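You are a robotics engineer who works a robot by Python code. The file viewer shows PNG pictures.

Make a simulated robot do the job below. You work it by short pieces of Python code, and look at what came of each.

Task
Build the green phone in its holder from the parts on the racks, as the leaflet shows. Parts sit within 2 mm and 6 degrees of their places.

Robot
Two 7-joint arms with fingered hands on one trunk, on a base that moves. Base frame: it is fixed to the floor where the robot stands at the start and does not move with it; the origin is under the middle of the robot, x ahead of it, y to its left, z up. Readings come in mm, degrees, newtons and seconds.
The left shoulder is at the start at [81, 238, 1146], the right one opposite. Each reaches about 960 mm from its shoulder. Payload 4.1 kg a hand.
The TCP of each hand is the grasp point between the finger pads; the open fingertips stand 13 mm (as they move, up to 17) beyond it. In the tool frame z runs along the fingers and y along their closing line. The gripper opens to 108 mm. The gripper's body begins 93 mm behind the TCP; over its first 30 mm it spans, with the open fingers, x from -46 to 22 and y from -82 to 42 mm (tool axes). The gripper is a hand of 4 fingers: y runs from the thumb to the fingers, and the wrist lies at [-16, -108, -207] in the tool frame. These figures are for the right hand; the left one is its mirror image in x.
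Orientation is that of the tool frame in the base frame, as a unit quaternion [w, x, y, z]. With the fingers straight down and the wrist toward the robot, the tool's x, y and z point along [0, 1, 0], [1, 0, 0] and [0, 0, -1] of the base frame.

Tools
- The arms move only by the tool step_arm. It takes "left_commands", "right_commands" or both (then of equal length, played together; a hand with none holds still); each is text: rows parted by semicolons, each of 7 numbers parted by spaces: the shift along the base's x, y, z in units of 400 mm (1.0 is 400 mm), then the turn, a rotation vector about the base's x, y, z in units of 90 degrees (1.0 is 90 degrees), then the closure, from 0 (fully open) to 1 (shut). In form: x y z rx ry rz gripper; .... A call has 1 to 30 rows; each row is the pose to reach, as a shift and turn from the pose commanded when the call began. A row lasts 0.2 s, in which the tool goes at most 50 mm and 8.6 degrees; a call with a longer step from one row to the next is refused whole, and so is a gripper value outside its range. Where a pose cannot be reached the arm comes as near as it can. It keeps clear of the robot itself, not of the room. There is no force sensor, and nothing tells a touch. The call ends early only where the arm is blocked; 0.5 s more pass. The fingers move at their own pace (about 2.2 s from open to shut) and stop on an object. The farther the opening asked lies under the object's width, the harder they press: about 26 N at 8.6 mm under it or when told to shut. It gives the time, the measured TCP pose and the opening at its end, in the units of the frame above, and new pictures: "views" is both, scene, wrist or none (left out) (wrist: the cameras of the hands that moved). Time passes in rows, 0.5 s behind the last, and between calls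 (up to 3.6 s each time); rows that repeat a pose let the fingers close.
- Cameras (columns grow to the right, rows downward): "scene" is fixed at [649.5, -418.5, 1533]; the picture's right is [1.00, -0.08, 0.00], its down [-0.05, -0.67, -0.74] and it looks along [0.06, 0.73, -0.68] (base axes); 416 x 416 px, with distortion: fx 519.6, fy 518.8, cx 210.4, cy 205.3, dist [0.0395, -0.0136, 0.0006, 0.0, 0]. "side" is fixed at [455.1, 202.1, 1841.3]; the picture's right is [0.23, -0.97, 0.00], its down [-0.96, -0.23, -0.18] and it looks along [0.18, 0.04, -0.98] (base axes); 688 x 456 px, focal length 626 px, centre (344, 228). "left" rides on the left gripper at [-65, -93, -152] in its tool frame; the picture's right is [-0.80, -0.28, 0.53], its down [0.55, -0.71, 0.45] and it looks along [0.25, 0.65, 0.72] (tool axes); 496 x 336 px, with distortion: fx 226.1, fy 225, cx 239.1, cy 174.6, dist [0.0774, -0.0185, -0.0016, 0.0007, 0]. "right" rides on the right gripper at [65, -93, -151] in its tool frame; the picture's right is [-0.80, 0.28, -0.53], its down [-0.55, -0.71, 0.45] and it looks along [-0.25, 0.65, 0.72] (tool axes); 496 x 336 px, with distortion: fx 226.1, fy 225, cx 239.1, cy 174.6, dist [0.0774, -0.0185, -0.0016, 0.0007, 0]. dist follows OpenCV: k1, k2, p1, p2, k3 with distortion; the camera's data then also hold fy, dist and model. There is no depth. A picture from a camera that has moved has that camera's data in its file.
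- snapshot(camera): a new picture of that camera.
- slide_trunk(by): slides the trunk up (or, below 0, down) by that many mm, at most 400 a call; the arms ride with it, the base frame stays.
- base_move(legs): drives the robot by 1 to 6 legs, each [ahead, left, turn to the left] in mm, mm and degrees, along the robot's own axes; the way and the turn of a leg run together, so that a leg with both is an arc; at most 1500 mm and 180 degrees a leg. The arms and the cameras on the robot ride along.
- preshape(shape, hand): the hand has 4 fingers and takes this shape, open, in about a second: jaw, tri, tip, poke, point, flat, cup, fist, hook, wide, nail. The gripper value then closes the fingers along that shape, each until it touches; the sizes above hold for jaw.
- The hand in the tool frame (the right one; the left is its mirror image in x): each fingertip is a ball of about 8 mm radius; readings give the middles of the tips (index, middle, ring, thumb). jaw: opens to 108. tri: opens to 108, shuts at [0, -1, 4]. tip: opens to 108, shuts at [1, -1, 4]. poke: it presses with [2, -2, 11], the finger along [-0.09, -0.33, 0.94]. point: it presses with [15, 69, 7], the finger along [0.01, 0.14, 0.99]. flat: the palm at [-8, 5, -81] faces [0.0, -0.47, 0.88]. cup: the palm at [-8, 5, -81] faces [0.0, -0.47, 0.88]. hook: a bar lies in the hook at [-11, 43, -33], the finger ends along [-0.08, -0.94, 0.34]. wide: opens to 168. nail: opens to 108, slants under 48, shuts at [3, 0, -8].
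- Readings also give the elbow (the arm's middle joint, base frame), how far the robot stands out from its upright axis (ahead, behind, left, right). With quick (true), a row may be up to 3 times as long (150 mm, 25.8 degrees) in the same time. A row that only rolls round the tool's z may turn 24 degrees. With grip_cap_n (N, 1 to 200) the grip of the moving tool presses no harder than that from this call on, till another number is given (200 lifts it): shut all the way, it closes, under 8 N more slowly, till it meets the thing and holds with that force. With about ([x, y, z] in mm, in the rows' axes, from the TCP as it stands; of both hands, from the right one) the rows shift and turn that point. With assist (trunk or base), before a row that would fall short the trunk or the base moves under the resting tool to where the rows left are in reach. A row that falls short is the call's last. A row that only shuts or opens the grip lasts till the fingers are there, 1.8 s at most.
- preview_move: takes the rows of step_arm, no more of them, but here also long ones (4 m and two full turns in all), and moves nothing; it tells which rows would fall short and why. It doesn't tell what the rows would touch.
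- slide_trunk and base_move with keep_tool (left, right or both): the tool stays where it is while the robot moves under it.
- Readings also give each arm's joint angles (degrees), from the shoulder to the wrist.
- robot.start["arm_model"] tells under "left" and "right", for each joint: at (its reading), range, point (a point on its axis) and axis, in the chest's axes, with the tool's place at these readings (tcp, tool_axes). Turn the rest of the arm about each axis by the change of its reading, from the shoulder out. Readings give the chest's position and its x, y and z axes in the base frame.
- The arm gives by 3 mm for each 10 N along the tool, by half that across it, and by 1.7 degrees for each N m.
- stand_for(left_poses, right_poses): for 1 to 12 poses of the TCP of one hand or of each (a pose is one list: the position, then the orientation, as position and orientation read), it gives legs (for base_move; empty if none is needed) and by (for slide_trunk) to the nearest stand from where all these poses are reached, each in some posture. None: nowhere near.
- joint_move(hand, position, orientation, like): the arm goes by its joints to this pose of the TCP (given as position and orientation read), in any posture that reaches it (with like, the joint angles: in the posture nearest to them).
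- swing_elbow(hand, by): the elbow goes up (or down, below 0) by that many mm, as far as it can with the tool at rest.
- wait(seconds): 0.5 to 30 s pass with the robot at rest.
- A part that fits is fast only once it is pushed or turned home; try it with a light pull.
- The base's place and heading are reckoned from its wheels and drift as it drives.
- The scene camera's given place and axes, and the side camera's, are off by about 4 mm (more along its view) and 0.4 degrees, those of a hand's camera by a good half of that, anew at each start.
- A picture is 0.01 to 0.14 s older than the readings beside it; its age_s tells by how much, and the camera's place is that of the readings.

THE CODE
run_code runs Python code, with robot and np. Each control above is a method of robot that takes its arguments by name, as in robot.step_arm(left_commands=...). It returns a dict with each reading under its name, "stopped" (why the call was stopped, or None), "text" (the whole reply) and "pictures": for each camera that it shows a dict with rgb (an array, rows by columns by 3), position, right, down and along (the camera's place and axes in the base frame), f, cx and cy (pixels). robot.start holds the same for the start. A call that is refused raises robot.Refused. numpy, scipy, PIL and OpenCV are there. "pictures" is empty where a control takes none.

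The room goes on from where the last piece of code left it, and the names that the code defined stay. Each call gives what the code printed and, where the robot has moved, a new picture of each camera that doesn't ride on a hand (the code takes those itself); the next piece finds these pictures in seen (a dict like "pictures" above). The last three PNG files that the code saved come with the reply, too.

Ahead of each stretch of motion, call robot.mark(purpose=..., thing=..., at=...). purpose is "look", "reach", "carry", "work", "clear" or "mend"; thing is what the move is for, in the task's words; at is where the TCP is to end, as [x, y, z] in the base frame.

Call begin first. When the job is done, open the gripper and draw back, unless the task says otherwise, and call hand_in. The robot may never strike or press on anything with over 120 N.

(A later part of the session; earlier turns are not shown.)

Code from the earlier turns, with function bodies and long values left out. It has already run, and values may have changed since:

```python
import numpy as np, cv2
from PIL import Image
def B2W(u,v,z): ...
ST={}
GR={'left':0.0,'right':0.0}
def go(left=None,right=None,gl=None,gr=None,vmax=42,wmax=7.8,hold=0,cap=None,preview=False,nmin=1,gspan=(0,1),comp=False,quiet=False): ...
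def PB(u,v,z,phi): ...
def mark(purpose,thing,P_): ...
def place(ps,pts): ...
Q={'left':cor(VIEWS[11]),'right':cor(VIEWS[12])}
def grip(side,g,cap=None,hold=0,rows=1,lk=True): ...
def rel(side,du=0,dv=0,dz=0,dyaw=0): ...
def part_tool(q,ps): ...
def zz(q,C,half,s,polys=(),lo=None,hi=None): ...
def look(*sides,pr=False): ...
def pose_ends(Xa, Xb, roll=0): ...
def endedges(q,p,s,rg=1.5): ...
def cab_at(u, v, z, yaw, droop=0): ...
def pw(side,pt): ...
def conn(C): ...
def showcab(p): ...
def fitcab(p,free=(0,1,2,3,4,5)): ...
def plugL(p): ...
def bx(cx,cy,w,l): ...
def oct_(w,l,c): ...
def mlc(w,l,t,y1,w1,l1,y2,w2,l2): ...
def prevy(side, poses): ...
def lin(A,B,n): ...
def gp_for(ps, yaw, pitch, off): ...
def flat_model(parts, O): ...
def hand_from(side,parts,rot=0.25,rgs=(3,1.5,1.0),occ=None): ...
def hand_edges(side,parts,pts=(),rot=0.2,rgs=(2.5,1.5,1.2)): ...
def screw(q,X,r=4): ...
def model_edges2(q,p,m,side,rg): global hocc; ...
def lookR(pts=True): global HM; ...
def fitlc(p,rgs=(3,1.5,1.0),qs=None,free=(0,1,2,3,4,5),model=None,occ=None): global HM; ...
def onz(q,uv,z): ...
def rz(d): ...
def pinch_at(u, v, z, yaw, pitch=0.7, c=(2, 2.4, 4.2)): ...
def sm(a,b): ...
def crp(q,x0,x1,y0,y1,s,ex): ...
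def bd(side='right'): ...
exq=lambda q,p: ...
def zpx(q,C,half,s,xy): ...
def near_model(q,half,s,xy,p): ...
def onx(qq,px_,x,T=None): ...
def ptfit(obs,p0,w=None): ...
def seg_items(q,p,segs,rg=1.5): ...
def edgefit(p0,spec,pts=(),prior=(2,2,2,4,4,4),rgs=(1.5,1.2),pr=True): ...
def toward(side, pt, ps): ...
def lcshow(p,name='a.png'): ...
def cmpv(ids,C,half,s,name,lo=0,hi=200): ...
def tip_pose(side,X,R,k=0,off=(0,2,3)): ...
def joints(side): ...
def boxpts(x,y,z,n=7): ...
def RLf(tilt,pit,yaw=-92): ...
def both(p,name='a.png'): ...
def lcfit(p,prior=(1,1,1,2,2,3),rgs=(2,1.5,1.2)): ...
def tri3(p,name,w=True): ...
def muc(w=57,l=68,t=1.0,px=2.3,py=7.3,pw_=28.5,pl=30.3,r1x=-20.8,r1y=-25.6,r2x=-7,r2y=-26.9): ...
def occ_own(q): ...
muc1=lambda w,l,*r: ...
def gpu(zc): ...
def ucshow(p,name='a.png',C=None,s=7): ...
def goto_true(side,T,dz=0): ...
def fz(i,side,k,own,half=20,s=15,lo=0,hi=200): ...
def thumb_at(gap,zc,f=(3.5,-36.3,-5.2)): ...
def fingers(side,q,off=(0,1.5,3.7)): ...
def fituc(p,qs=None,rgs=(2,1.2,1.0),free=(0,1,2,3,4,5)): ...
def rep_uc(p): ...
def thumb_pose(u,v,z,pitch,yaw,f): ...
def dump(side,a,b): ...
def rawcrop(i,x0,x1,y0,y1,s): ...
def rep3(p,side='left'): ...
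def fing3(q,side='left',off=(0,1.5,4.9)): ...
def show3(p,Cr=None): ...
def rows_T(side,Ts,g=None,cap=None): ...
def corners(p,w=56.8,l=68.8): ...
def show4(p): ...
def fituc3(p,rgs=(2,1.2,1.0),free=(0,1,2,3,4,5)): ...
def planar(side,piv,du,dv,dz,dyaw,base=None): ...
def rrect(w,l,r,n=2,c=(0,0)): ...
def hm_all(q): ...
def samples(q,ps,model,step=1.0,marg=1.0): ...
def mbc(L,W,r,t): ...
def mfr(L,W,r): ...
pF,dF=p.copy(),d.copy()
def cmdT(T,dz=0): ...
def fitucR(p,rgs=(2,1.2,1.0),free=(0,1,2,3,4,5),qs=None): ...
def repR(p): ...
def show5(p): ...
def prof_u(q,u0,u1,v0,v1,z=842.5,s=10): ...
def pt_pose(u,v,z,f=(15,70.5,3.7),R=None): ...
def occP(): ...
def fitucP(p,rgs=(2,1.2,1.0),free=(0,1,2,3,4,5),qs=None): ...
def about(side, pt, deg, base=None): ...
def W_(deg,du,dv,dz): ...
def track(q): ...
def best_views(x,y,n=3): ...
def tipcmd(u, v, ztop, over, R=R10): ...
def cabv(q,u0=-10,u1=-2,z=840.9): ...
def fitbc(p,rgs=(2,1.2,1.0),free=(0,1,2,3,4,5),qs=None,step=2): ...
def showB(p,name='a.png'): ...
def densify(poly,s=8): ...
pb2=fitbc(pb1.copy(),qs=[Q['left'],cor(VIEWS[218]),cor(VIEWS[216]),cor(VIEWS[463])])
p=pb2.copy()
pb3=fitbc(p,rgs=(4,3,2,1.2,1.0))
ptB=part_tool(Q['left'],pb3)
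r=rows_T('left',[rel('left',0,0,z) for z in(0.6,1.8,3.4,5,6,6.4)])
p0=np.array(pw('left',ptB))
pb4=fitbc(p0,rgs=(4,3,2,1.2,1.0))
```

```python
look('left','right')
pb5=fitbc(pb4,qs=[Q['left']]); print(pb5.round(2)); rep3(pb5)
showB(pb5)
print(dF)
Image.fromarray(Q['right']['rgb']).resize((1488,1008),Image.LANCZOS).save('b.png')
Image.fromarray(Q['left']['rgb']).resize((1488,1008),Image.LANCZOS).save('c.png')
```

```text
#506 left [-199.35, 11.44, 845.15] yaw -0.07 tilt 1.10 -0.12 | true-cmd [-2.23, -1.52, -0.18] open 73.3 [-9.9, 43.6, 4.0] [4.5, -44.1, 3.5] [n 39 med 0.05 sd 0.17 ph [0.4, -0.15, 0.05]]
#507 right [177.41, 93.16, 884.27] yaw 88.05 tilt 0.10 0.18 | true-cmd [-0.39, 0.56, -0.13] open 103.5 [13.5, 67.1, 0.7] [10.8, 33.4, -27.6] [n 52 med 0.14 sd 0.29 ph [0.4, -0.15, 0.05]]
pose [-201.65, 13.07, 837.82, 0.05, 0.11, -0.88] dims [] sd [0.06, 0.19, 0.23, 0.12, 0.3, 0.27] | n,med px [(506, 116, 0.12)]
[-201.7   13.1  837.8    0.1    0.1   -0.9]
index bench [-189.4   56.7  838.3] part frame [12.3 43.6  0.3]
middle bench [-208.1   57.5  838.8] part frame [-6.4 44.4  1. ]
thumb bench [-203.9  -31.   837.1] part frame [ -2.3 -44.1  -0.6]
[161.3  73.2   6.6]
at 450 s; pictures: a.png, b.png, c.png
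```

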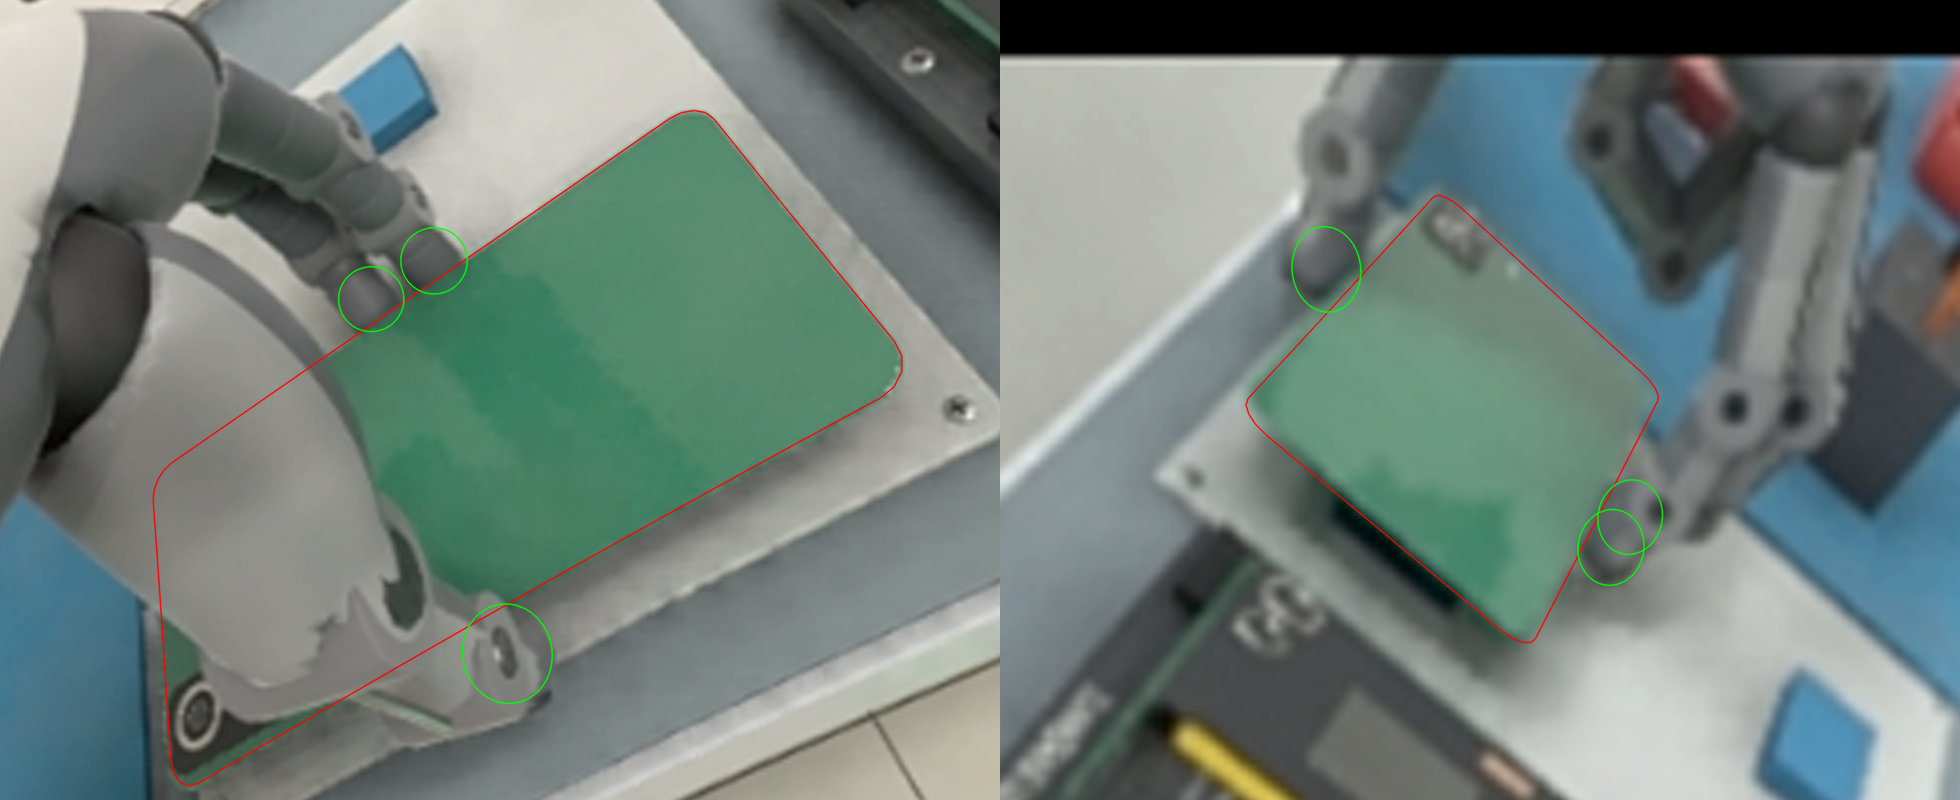

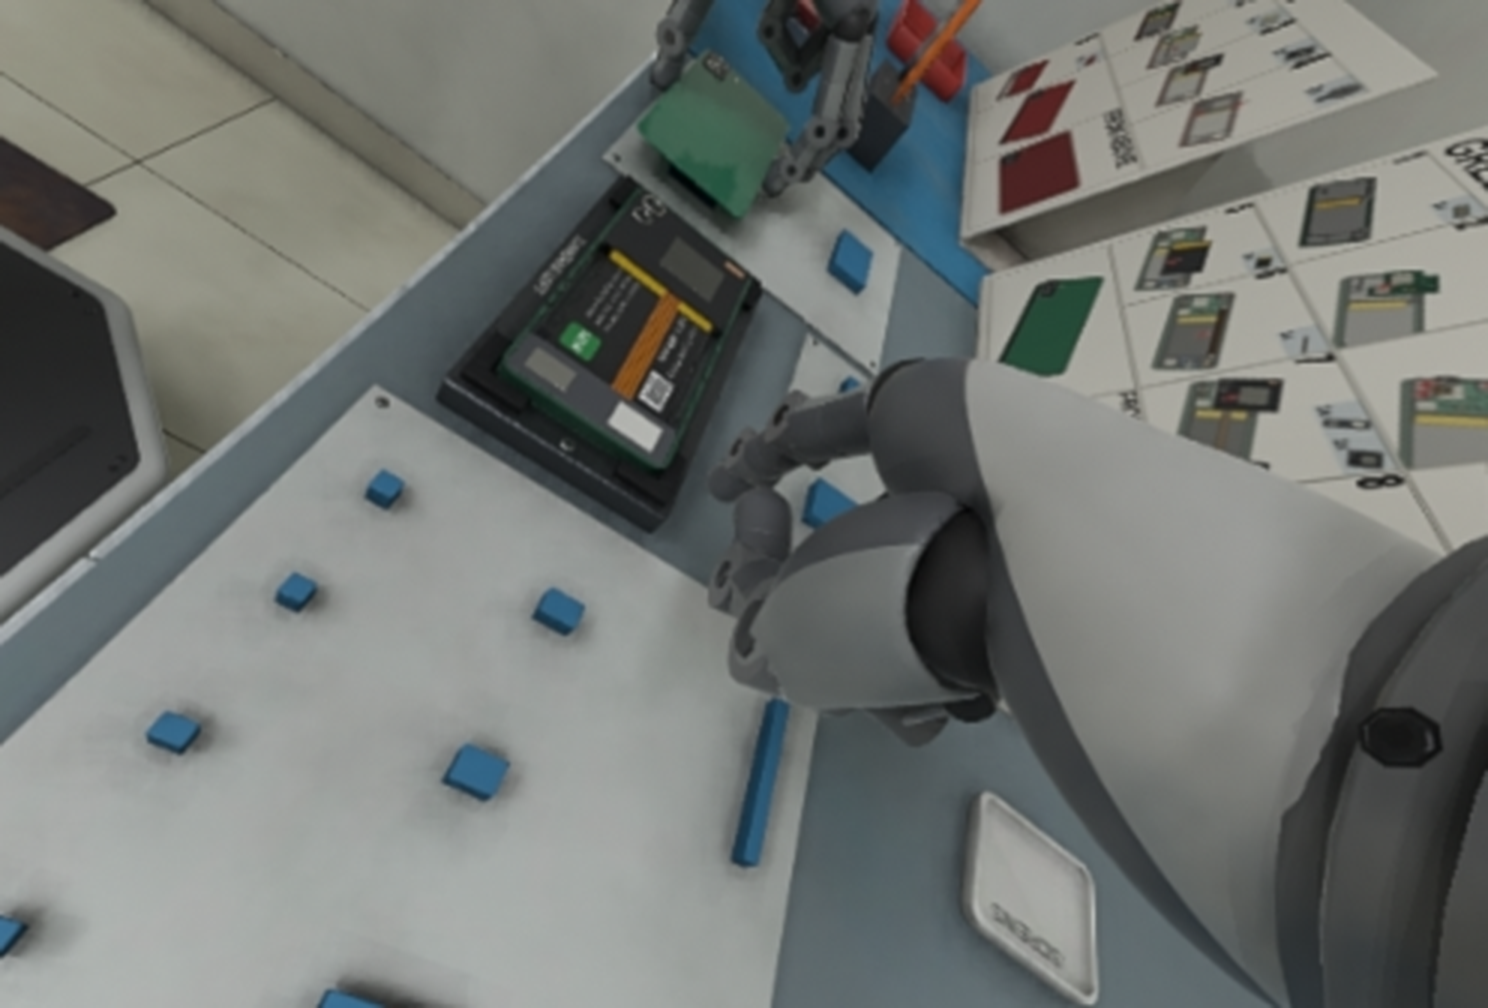

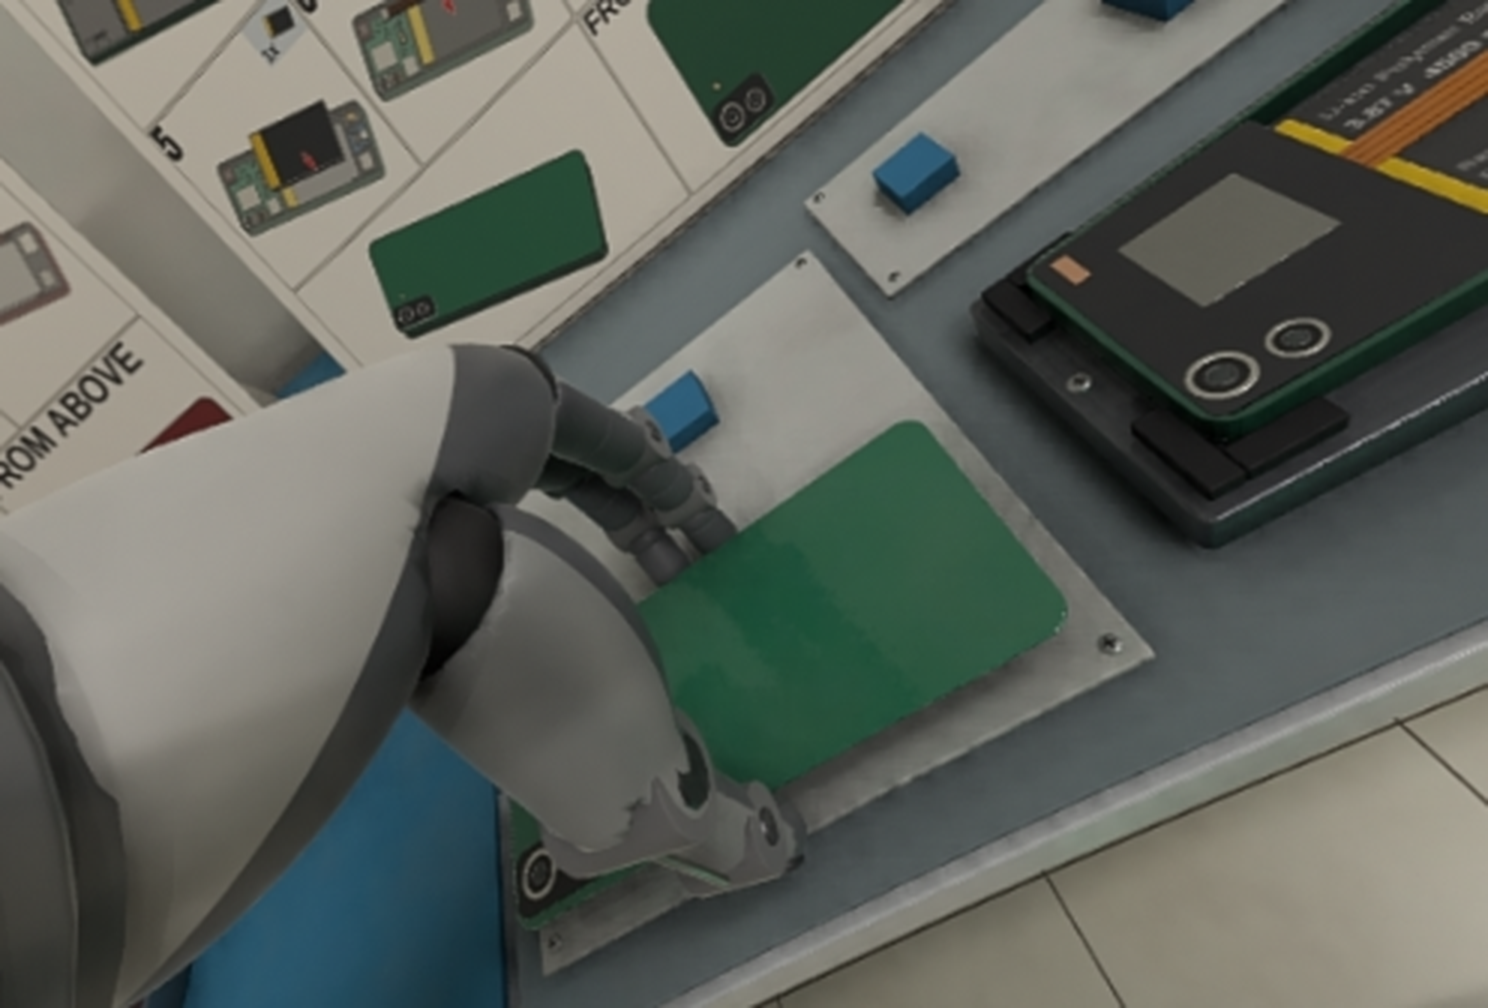

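```python
ptB=part_tool(Q['left'],pb4)
TGT=np.array([4.3,31.9,843.6,0.2,0,0])
def tB(u,v,z,yaw=0.2,ru=0,rv=0): return toward('left',ptB,[u,v,z,yaw,ru,rv])
way=[tB(-201.8,12.2,850,0.1,-0.7,-1.2),tB(-196,12.8,861,0.1,-0.6,-1.0),tB(-180,14.5,867,0.1,-0.5,-0.8),tB(-20,29.8,867,0.2,-0.2,-0.2),tB(-2,31.4,864,0.2,0,0),tB(4.3,31.9,857,0.2,0,0)]
mark('carry','green back cover',tB(*TGT[:3]))
go(left=way,vmax=20,preview=True)
```

```text
15 rows every row is in reach
left fingertips at the last pose, as now bent (base frame): [[675.0, 254.0, 860.0], [668.0, 272.0, 860.0], [612.0, 266.0, 930.0], [588.0, 233.0, 858.0]]
at 450 s; pictures: scene, side
```

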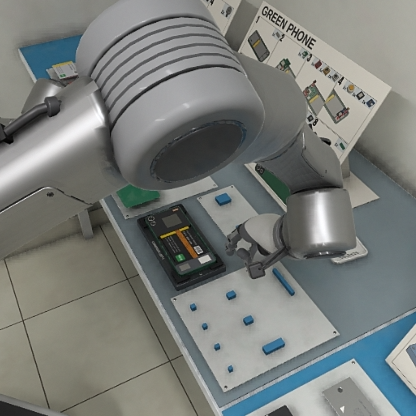

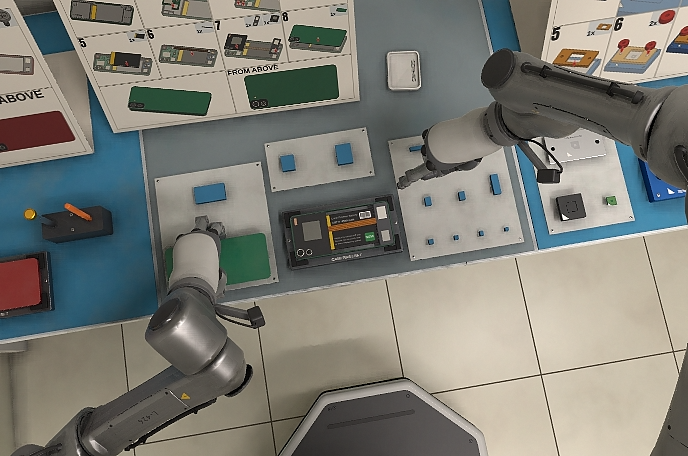

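```python
go(left=way,vmax=20,quiet=True)
look('left','right')
pg=pw('left',ptB); print(pg.round(2))
pb6=fitbc(pg,rgs=(3,2,1.2,1.0)); rep3(pb6)
showB(pb6)
```

```text
#508 left [8.39, 30.57, 862.17] yaw 0.13 tilt 1.67 1.11 | true-cmd [-0.77, -1.99, -1.16] open 73.2 [-9.9, 43.6, 4.0] [4.5, -44.1, 3.5] [n 45 med 0.04 sd 0.11 ph [0.4, -0.15, 0.05]]
#509 right [177.21, 93.06, 883.98] yaw 88.02 tilt 0.10 0.25 | true-cmd [-0.59, 0.46, -0.42] open 103.5 [13.5, 67.1, 0.7] [10.8, 33.4, -27.6] [n 43 med 0.13 sd 0.25 ph [0.4, -0.15, 0.05]]
[  5.8  31.4 856.    0.3  -0.2  -0.2]
pose [6.01, 31.28, 856.45, 0.19, -0.11, -0.41] dims [] sd [0.04, 0.04, 0.06, 0.03, 0.11, 0.04] | n,med px [(508, 123, 0.13), (509, 174, 0.24)]
index bench [ 18.   75.9 855.6] part frame [12.2 44.6 -0.9]
middle bench [ -0.7  76.6 856.5] part frame [-6.5 45.4  0.2]
thumb bench [  3.9 -11.8 853.8] part frame [ -2.3 -43.1  -2.7]
at 454 s; pictures: scene, side, a.png
```

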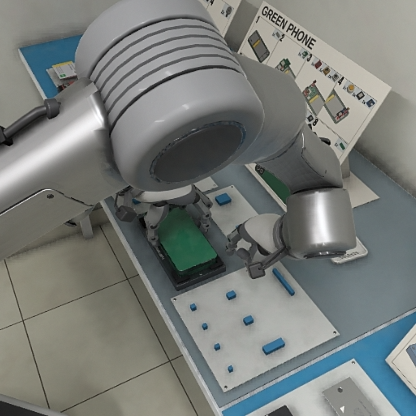

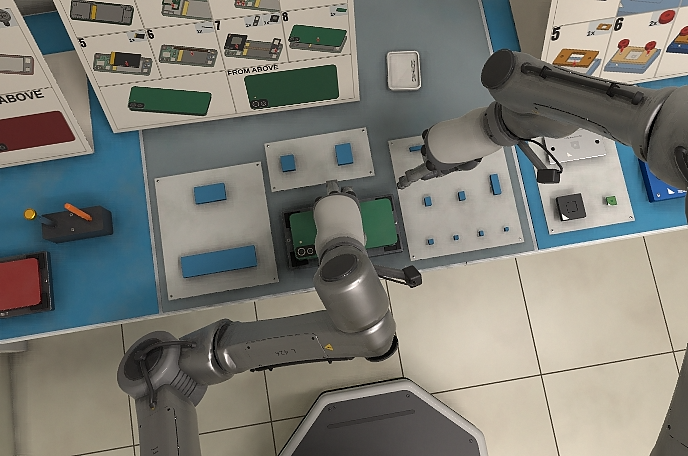

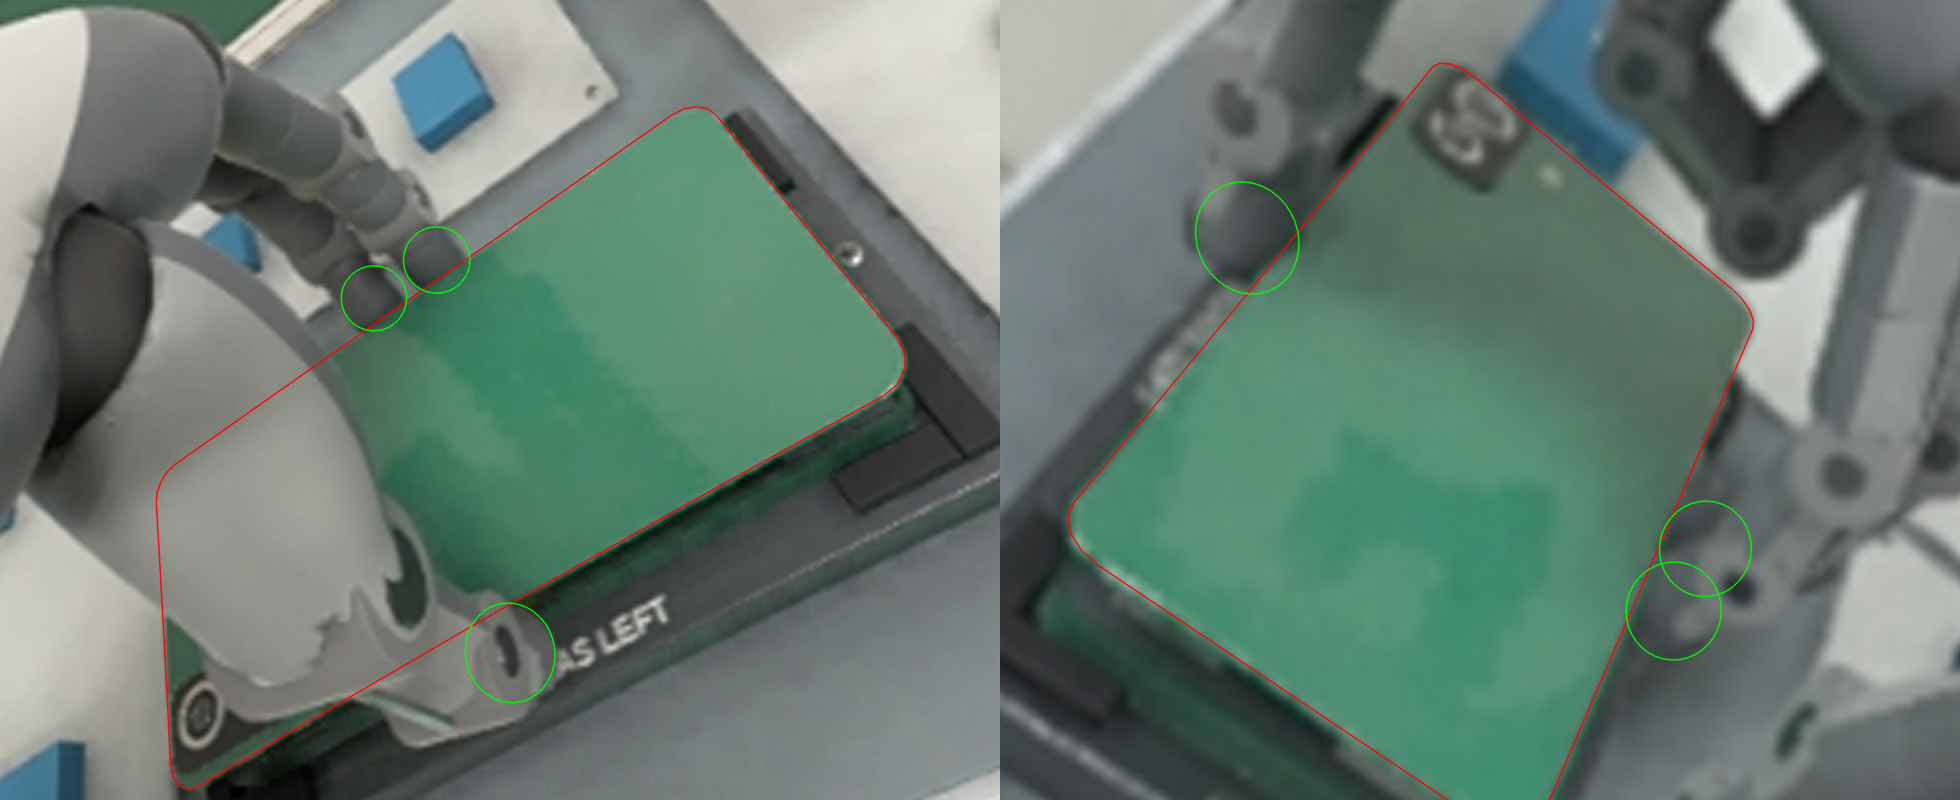

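```python
ptB=part_tool(Q['left'],pb6)
go(left=[tB(4.3,31.9,850.3,0.2,0,0)],vmax=6,nmin=3,quiet=True)
look('left','right')
pg=pw('left',ptB); print(pg.round(2))
pb7=fitbc(pg,rgs=(2,1.2,1.0)); rep3(pb7)
showB(pb7)
```

```text
#510 left [5.35, 31.25, 856.37] yaw 0.14 tilt 1.87 1.59 | true-cmd [-2.13, -1.91, -0.79] open 73.2 [-9.9, 43.6, 4.0] [4.5, -44.1, 3.5] [n 45 med 0.04 sd 0.15 ph [0.4, -0.15, 0.05]]
#511 right [177.31, 93.01, 883.87] yaw 88.02 tilt 0.08 0.28 | true-cmd [-0.49, 0.41, -0.53] open 103.5 [13.5, 67.1, 0.7] [10.8, 33.4, -27.6] [n 39 med 0.13 sd 0.26 ph [0.4, -0.15, 0.05]]
[  2.9  32.  850.7   0.2   0.1   0.1]
pose [2.96, 32.06, 850.59, 0.23, -0.03, 0.13] dims [] sd [0.04, 0.04, 0.07, 0.04, 0.12, 0.05] | n,med px [(510, 119, 0.14), (511, 168, 0.26)]
index bench [ 14.9  76.6 849.9] part frame [12.1 44.5 -0.7]
middle bench [ -3.8  77.3 850.9] part frame [-6.5 45.3  0.3]
thumb bench [  0.8 -11.1 847.9] part frame [ -2.4 -43.2  -2.7]
at 455 s; pictures: scene, side, a.png
```

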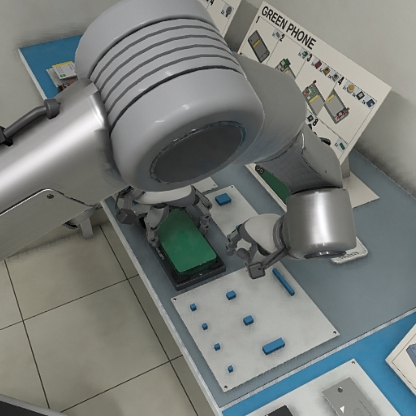

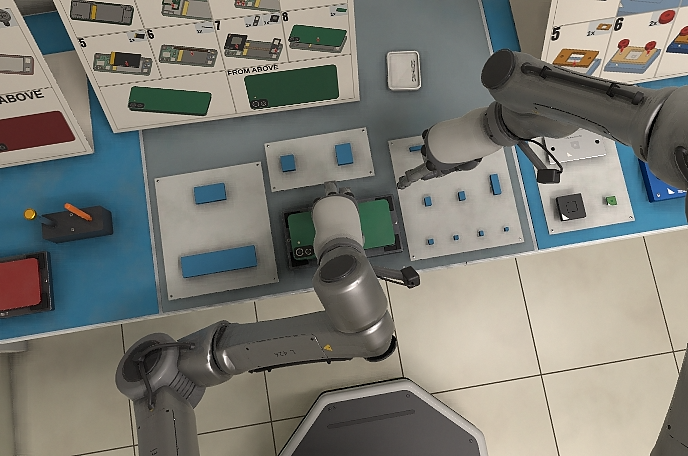

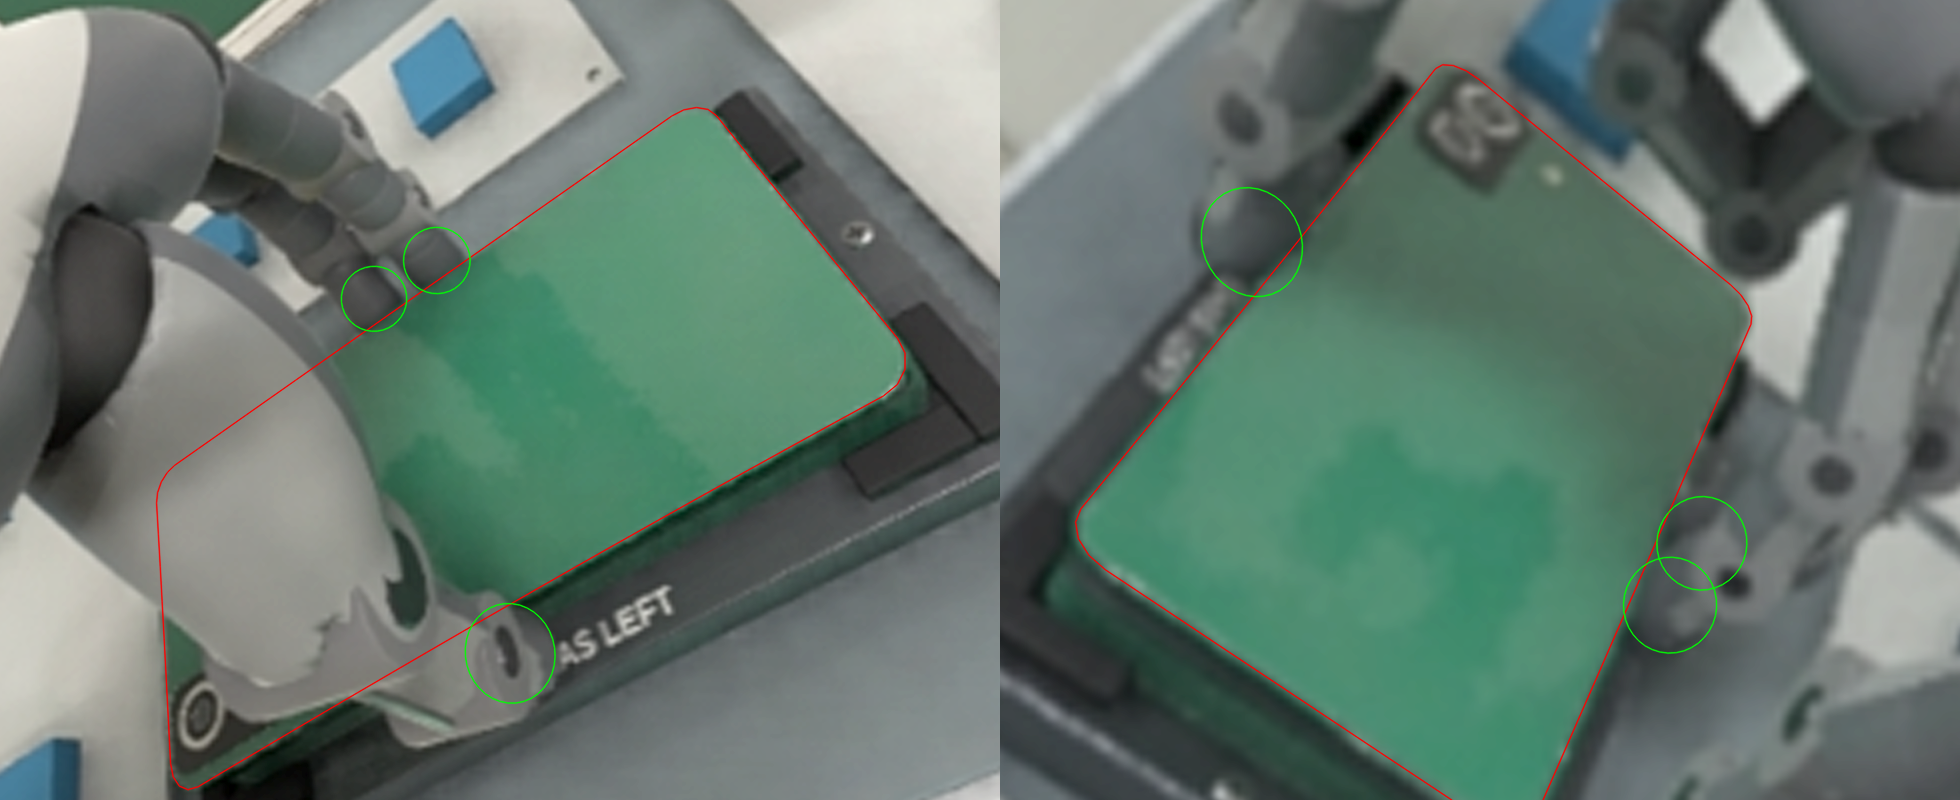

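```python
def outl(p,L,W,r,col): return (place(p,[(x,y,0) for x,y in densify(rrect(L,W,r,4))]),col)
pT=np.array([4.3,31.9,842.5,0.2,0,0]); pT2=pT.copy(); pT2[2]=837.3
w=[outl(pb7,164.2,74.7,7,(255,0,0)),outl(pT,164.2,74.7,7,(255,255,0)),outl(pT2,164.2,74.7,7,(0,255,255))]
a=np.hstack([zz(Q['left'],B2W(80,5,842),(40,35),12,w,lo=0,hi=130),zz(Q['right'],B2W(85,30,842),(40,35),12,w,lo=0,hi=130)])
b=np.hstack([zz(Q['left'],B2W(80,5,842),(40,35),12,[],lo=0,hi=130),zz(Q['right'],B2W(85,30,842),(40,35),12,[],lo=0,hi=130)])
Image.fromarray(np.vstack([a,b])).save('a.png')
```

```text
at 455 s; pictures: a.png
```

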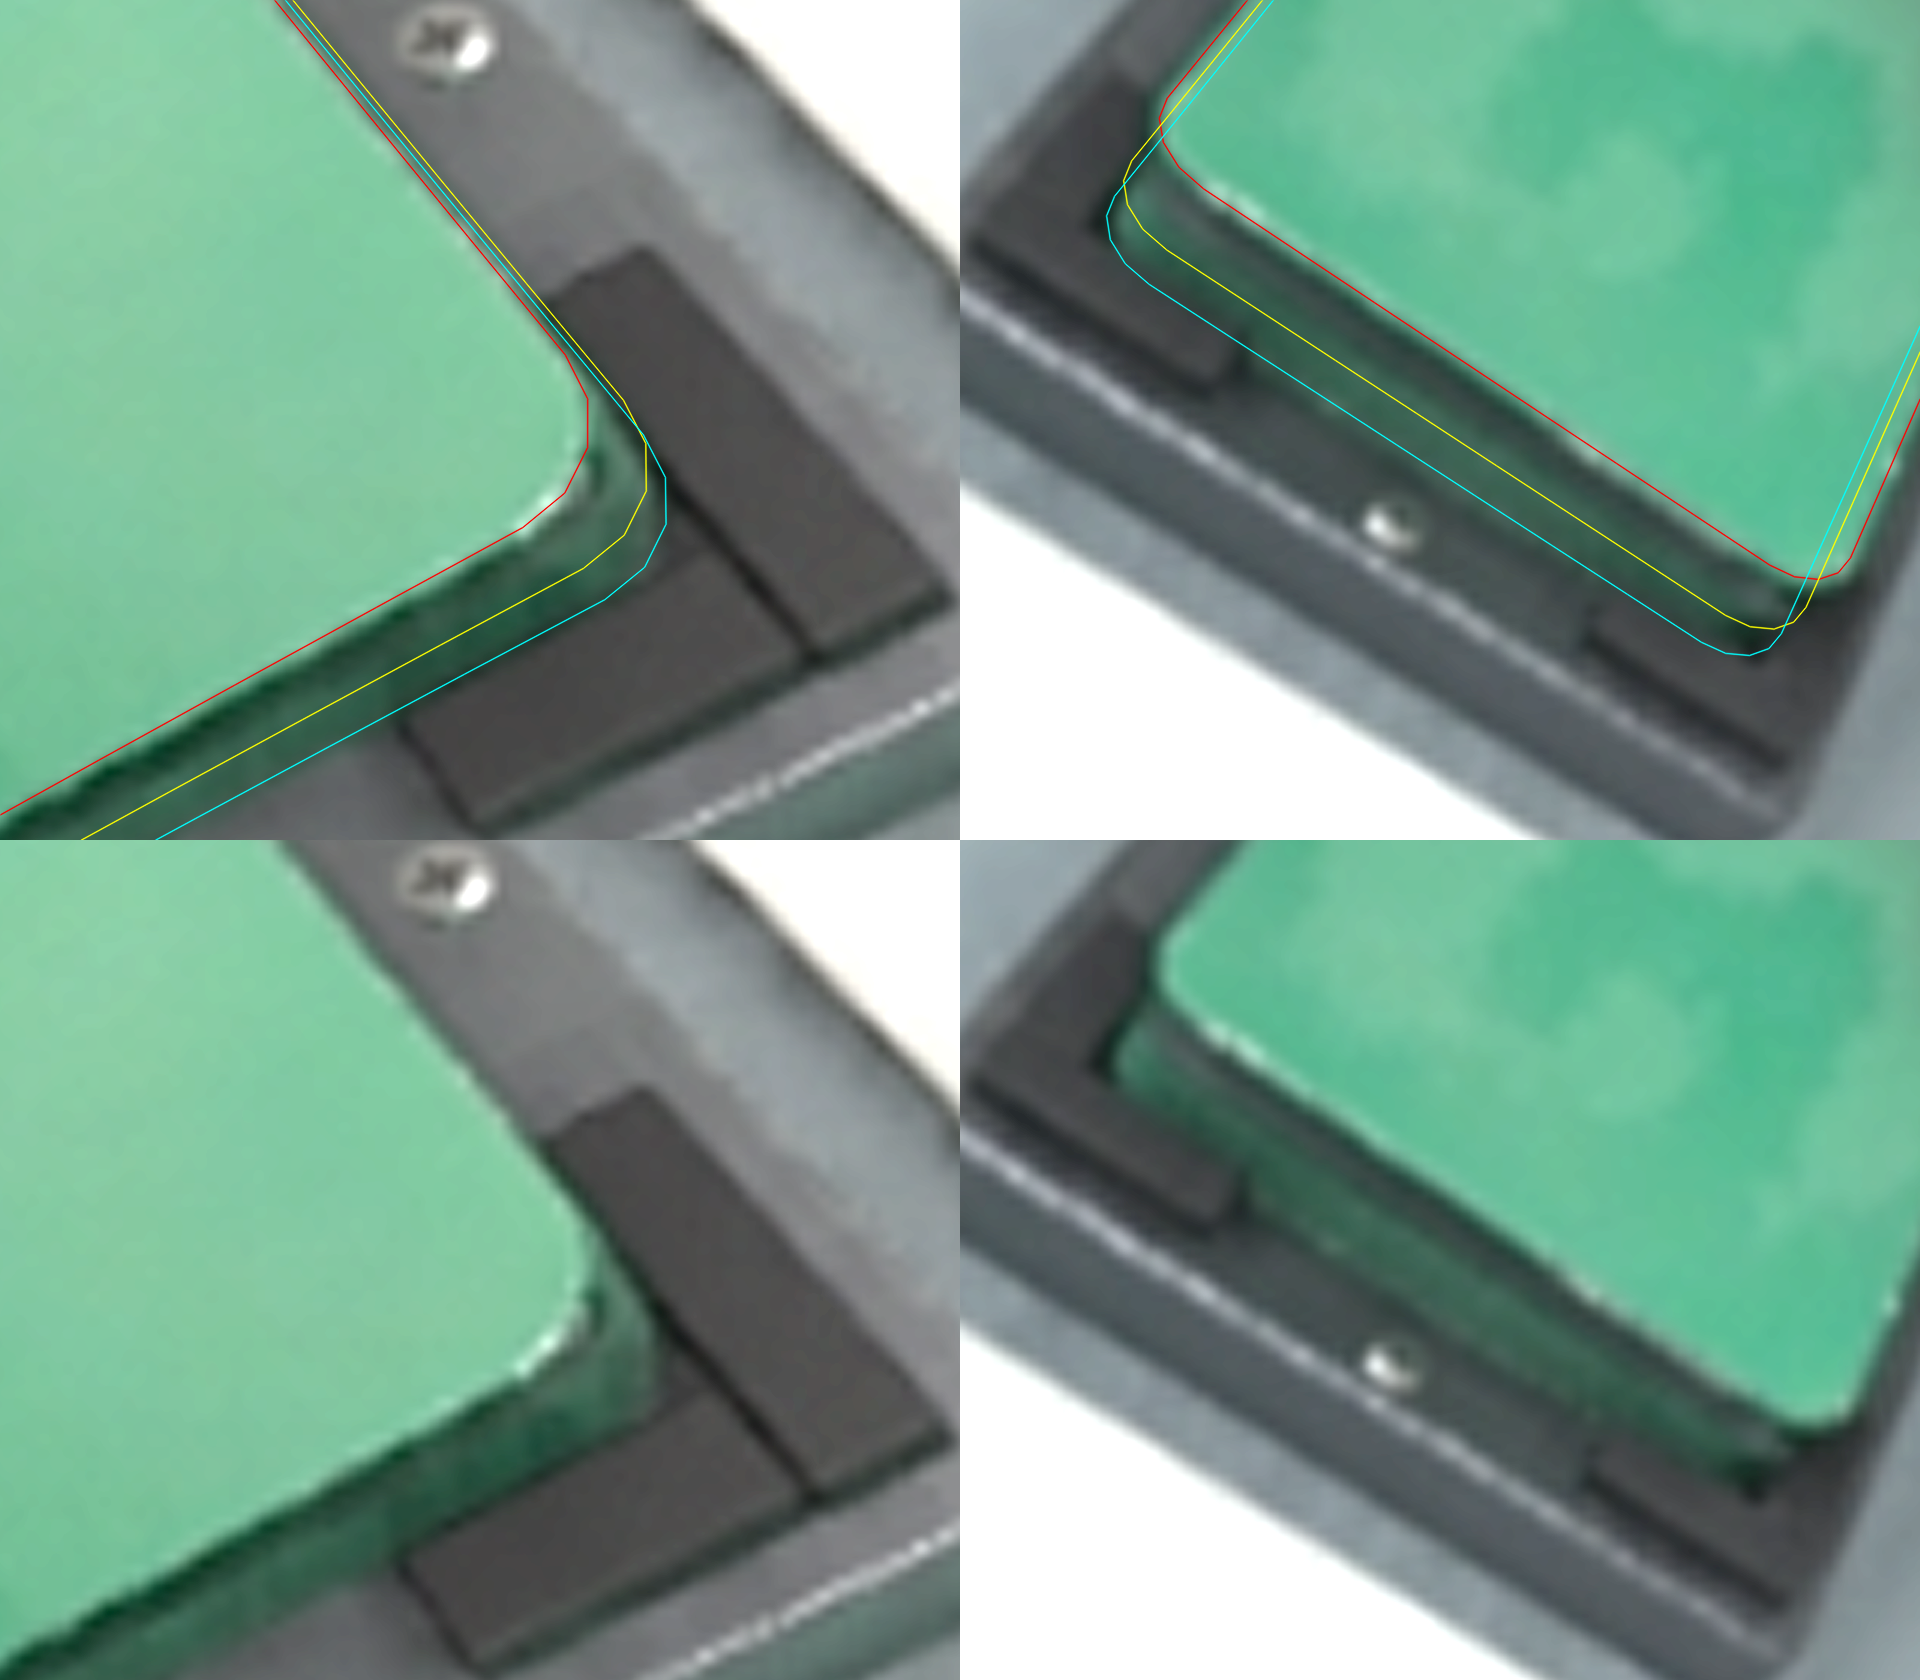

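```python
ptB=part_tool(Q['left'],pb7)
go(left=[tB(4.0,31.9,847.3,0.2,0,0.05)],vmax=4,nmin=3,quiet=True)
look('left','right')
pg=pw('left',ptB); print(pg.round(2))
pb8=fitbc(pg,rgs=(2,1.2,1.0)); rep3(pb8)
showB(pb8)
```

```text
#512 left [6.2, 31.81, 853.22] yaw 0.13 tilt 1.90 1.56 | true-cmd [-2.32, -1.19, -0.65] open 73.3 [-9.9, 43.6, 4.0] [4.5, -44.1, 3.5] [n 47 med 0.05 sd 0.10 ph [0.4, -0.15, 0.05]]
#513 right [177.27, 92.97, 883.86] yaw 88.01 tilt 0.11 0.27 | true-cmd [-0.53, 0.37, -0.54] open 103.5 [13.5, 67.1, 0.7] [10.8, 33.4, -27.6] [n 40 med 0.14 sd 0.26 ph [0.4, -0.15, 0.05]]
[  3.8  32.6 847.4   0.2   0.    0.1]
pose [3.74, 32.42, 847.84, 0.25, -0.03, 0.1] dims [] sd [0.04, 0.04, 0.06, 0.04, 0.12, 0.04] | n,med px [(512, 116, 0.13), (513, 169, 0.14)]
index bench [ 15.8  77.2 846.7] part frame [12.2 44.7 -1.1]
middle bench [ -2.9  77.9 847.8] part frame [-6.4 45.5 -0.1]
thumb bench [  1.6 -10.5 844.7] part frame [ -2.3 -43.   -3.1]
at 456 s; pictures: scene, side, a.png
```

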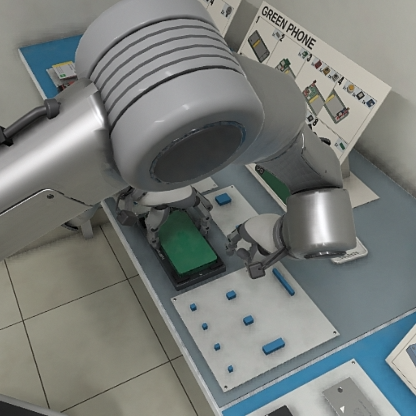

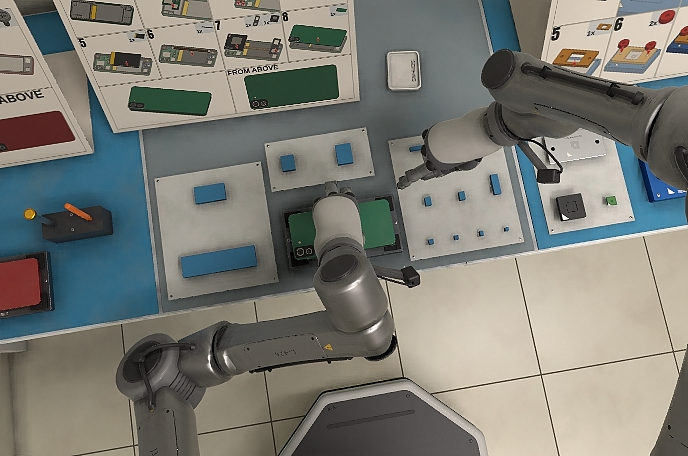

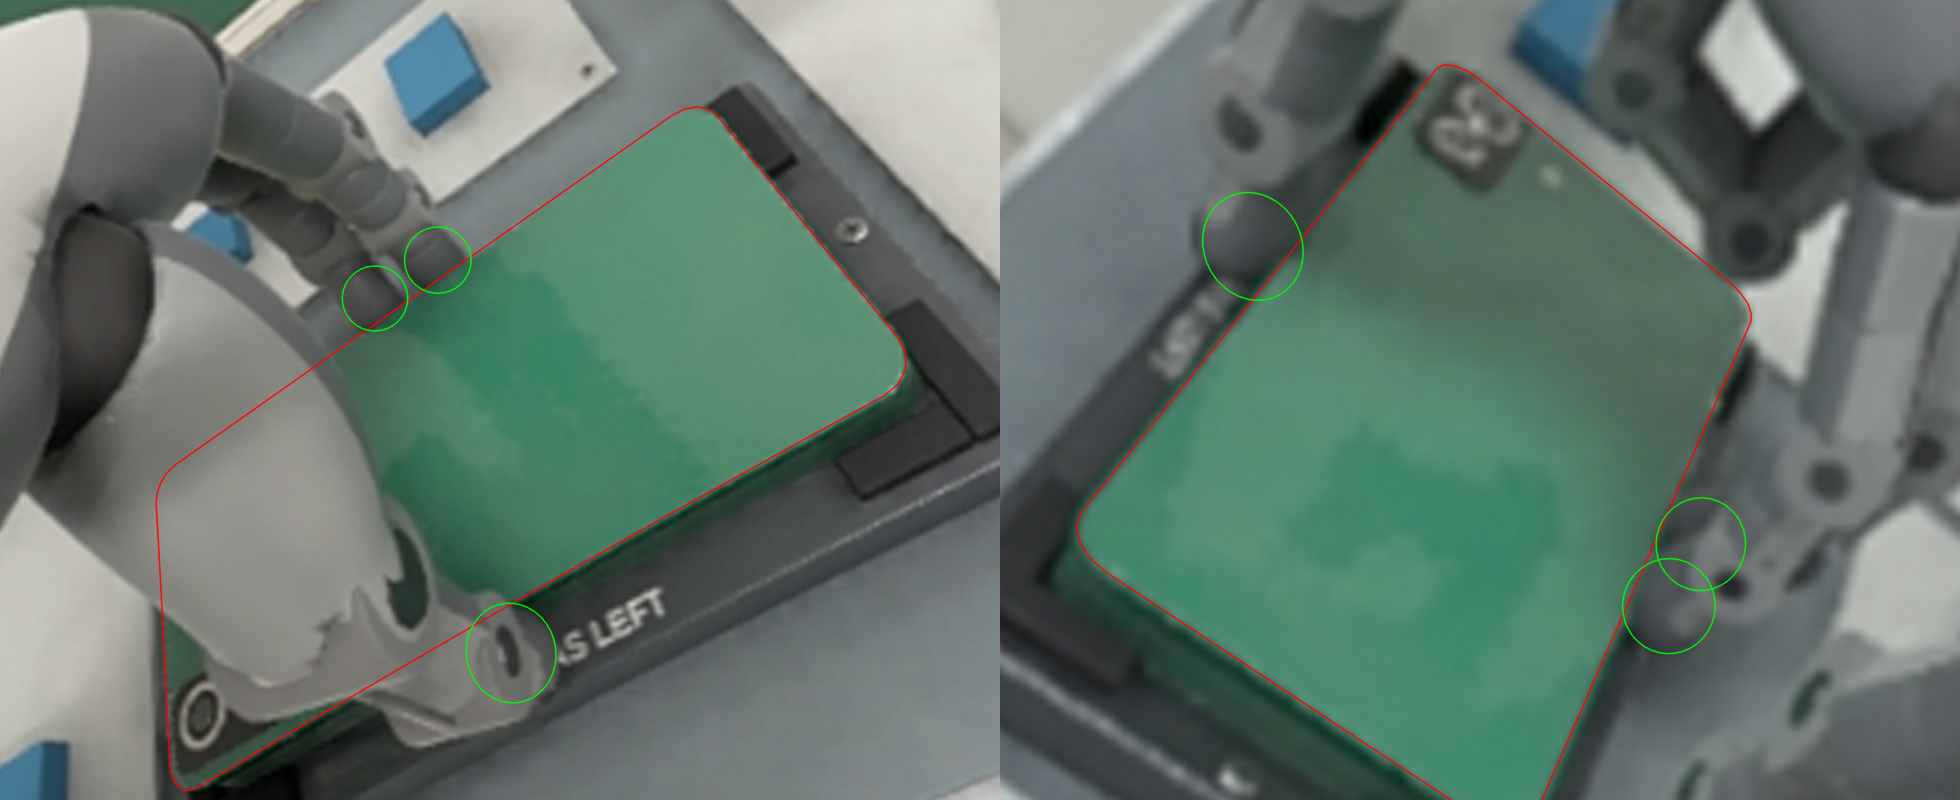

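```python
ptB=part_tool(Q['left'],pb8)
go(left=[tB(4.2,31.95,845.0,0.2,0,0.05)],vmax=3,nmin=3,quiet=True)
look('left','right')
pg=pw('left',ptB); print(pg.round(2))
pb9=fitbc(pg,rgs=(2,1.2,1.0)); rep3(pb9)
showB(pb9)
```

```text
#514 left [7.05, 31.44, 851.53] yaw 0.15 tilt 1.92 1.50 | true-cmd [-1.92, -1.09, 0.5] open 73.1 [-9.9, 43.6, 4.0] [4.5, -44.1, 3.5] [n 47 med 0.05 sd 0.09 ph [0.4, -0.15, 0.05]]
#515 right [177.37, 93.05, 883.98] yaw 88.01 tilt 0.09 0.27 | true-cmd [-0.43, 0.45, -0.42] open 103.5 [13.5, 67.1, 0.7] [10.8, 33.4, -27.6] [n 39 med 0.12 sd 0.26 ph [0.4, -0.15, 0.05]]
[  4.6  32.  846.1   0.3  -0.    0. ]
pose [4.59, 32.12, 846.23, 0.21, -0.27, 0.07] dims [] sd [0.04, 0.04, 0.07, 0.04, 0.12, 0.05] | n,med px [(514, 112, 0.13), (515, 170, 0.25)]
index bench [ 16.6  76.8 845.1] part frame [12.2 44.6 -0.9]
middle bench [ -2.1  77.5 846.1] part frame [-6.5 45.4  0.1]
thumb bench [  2.5 -10.9 843. ] part frame [ -2.3 -43.   -3.4]
at 457 s; pictures: scene, side, a.png
```

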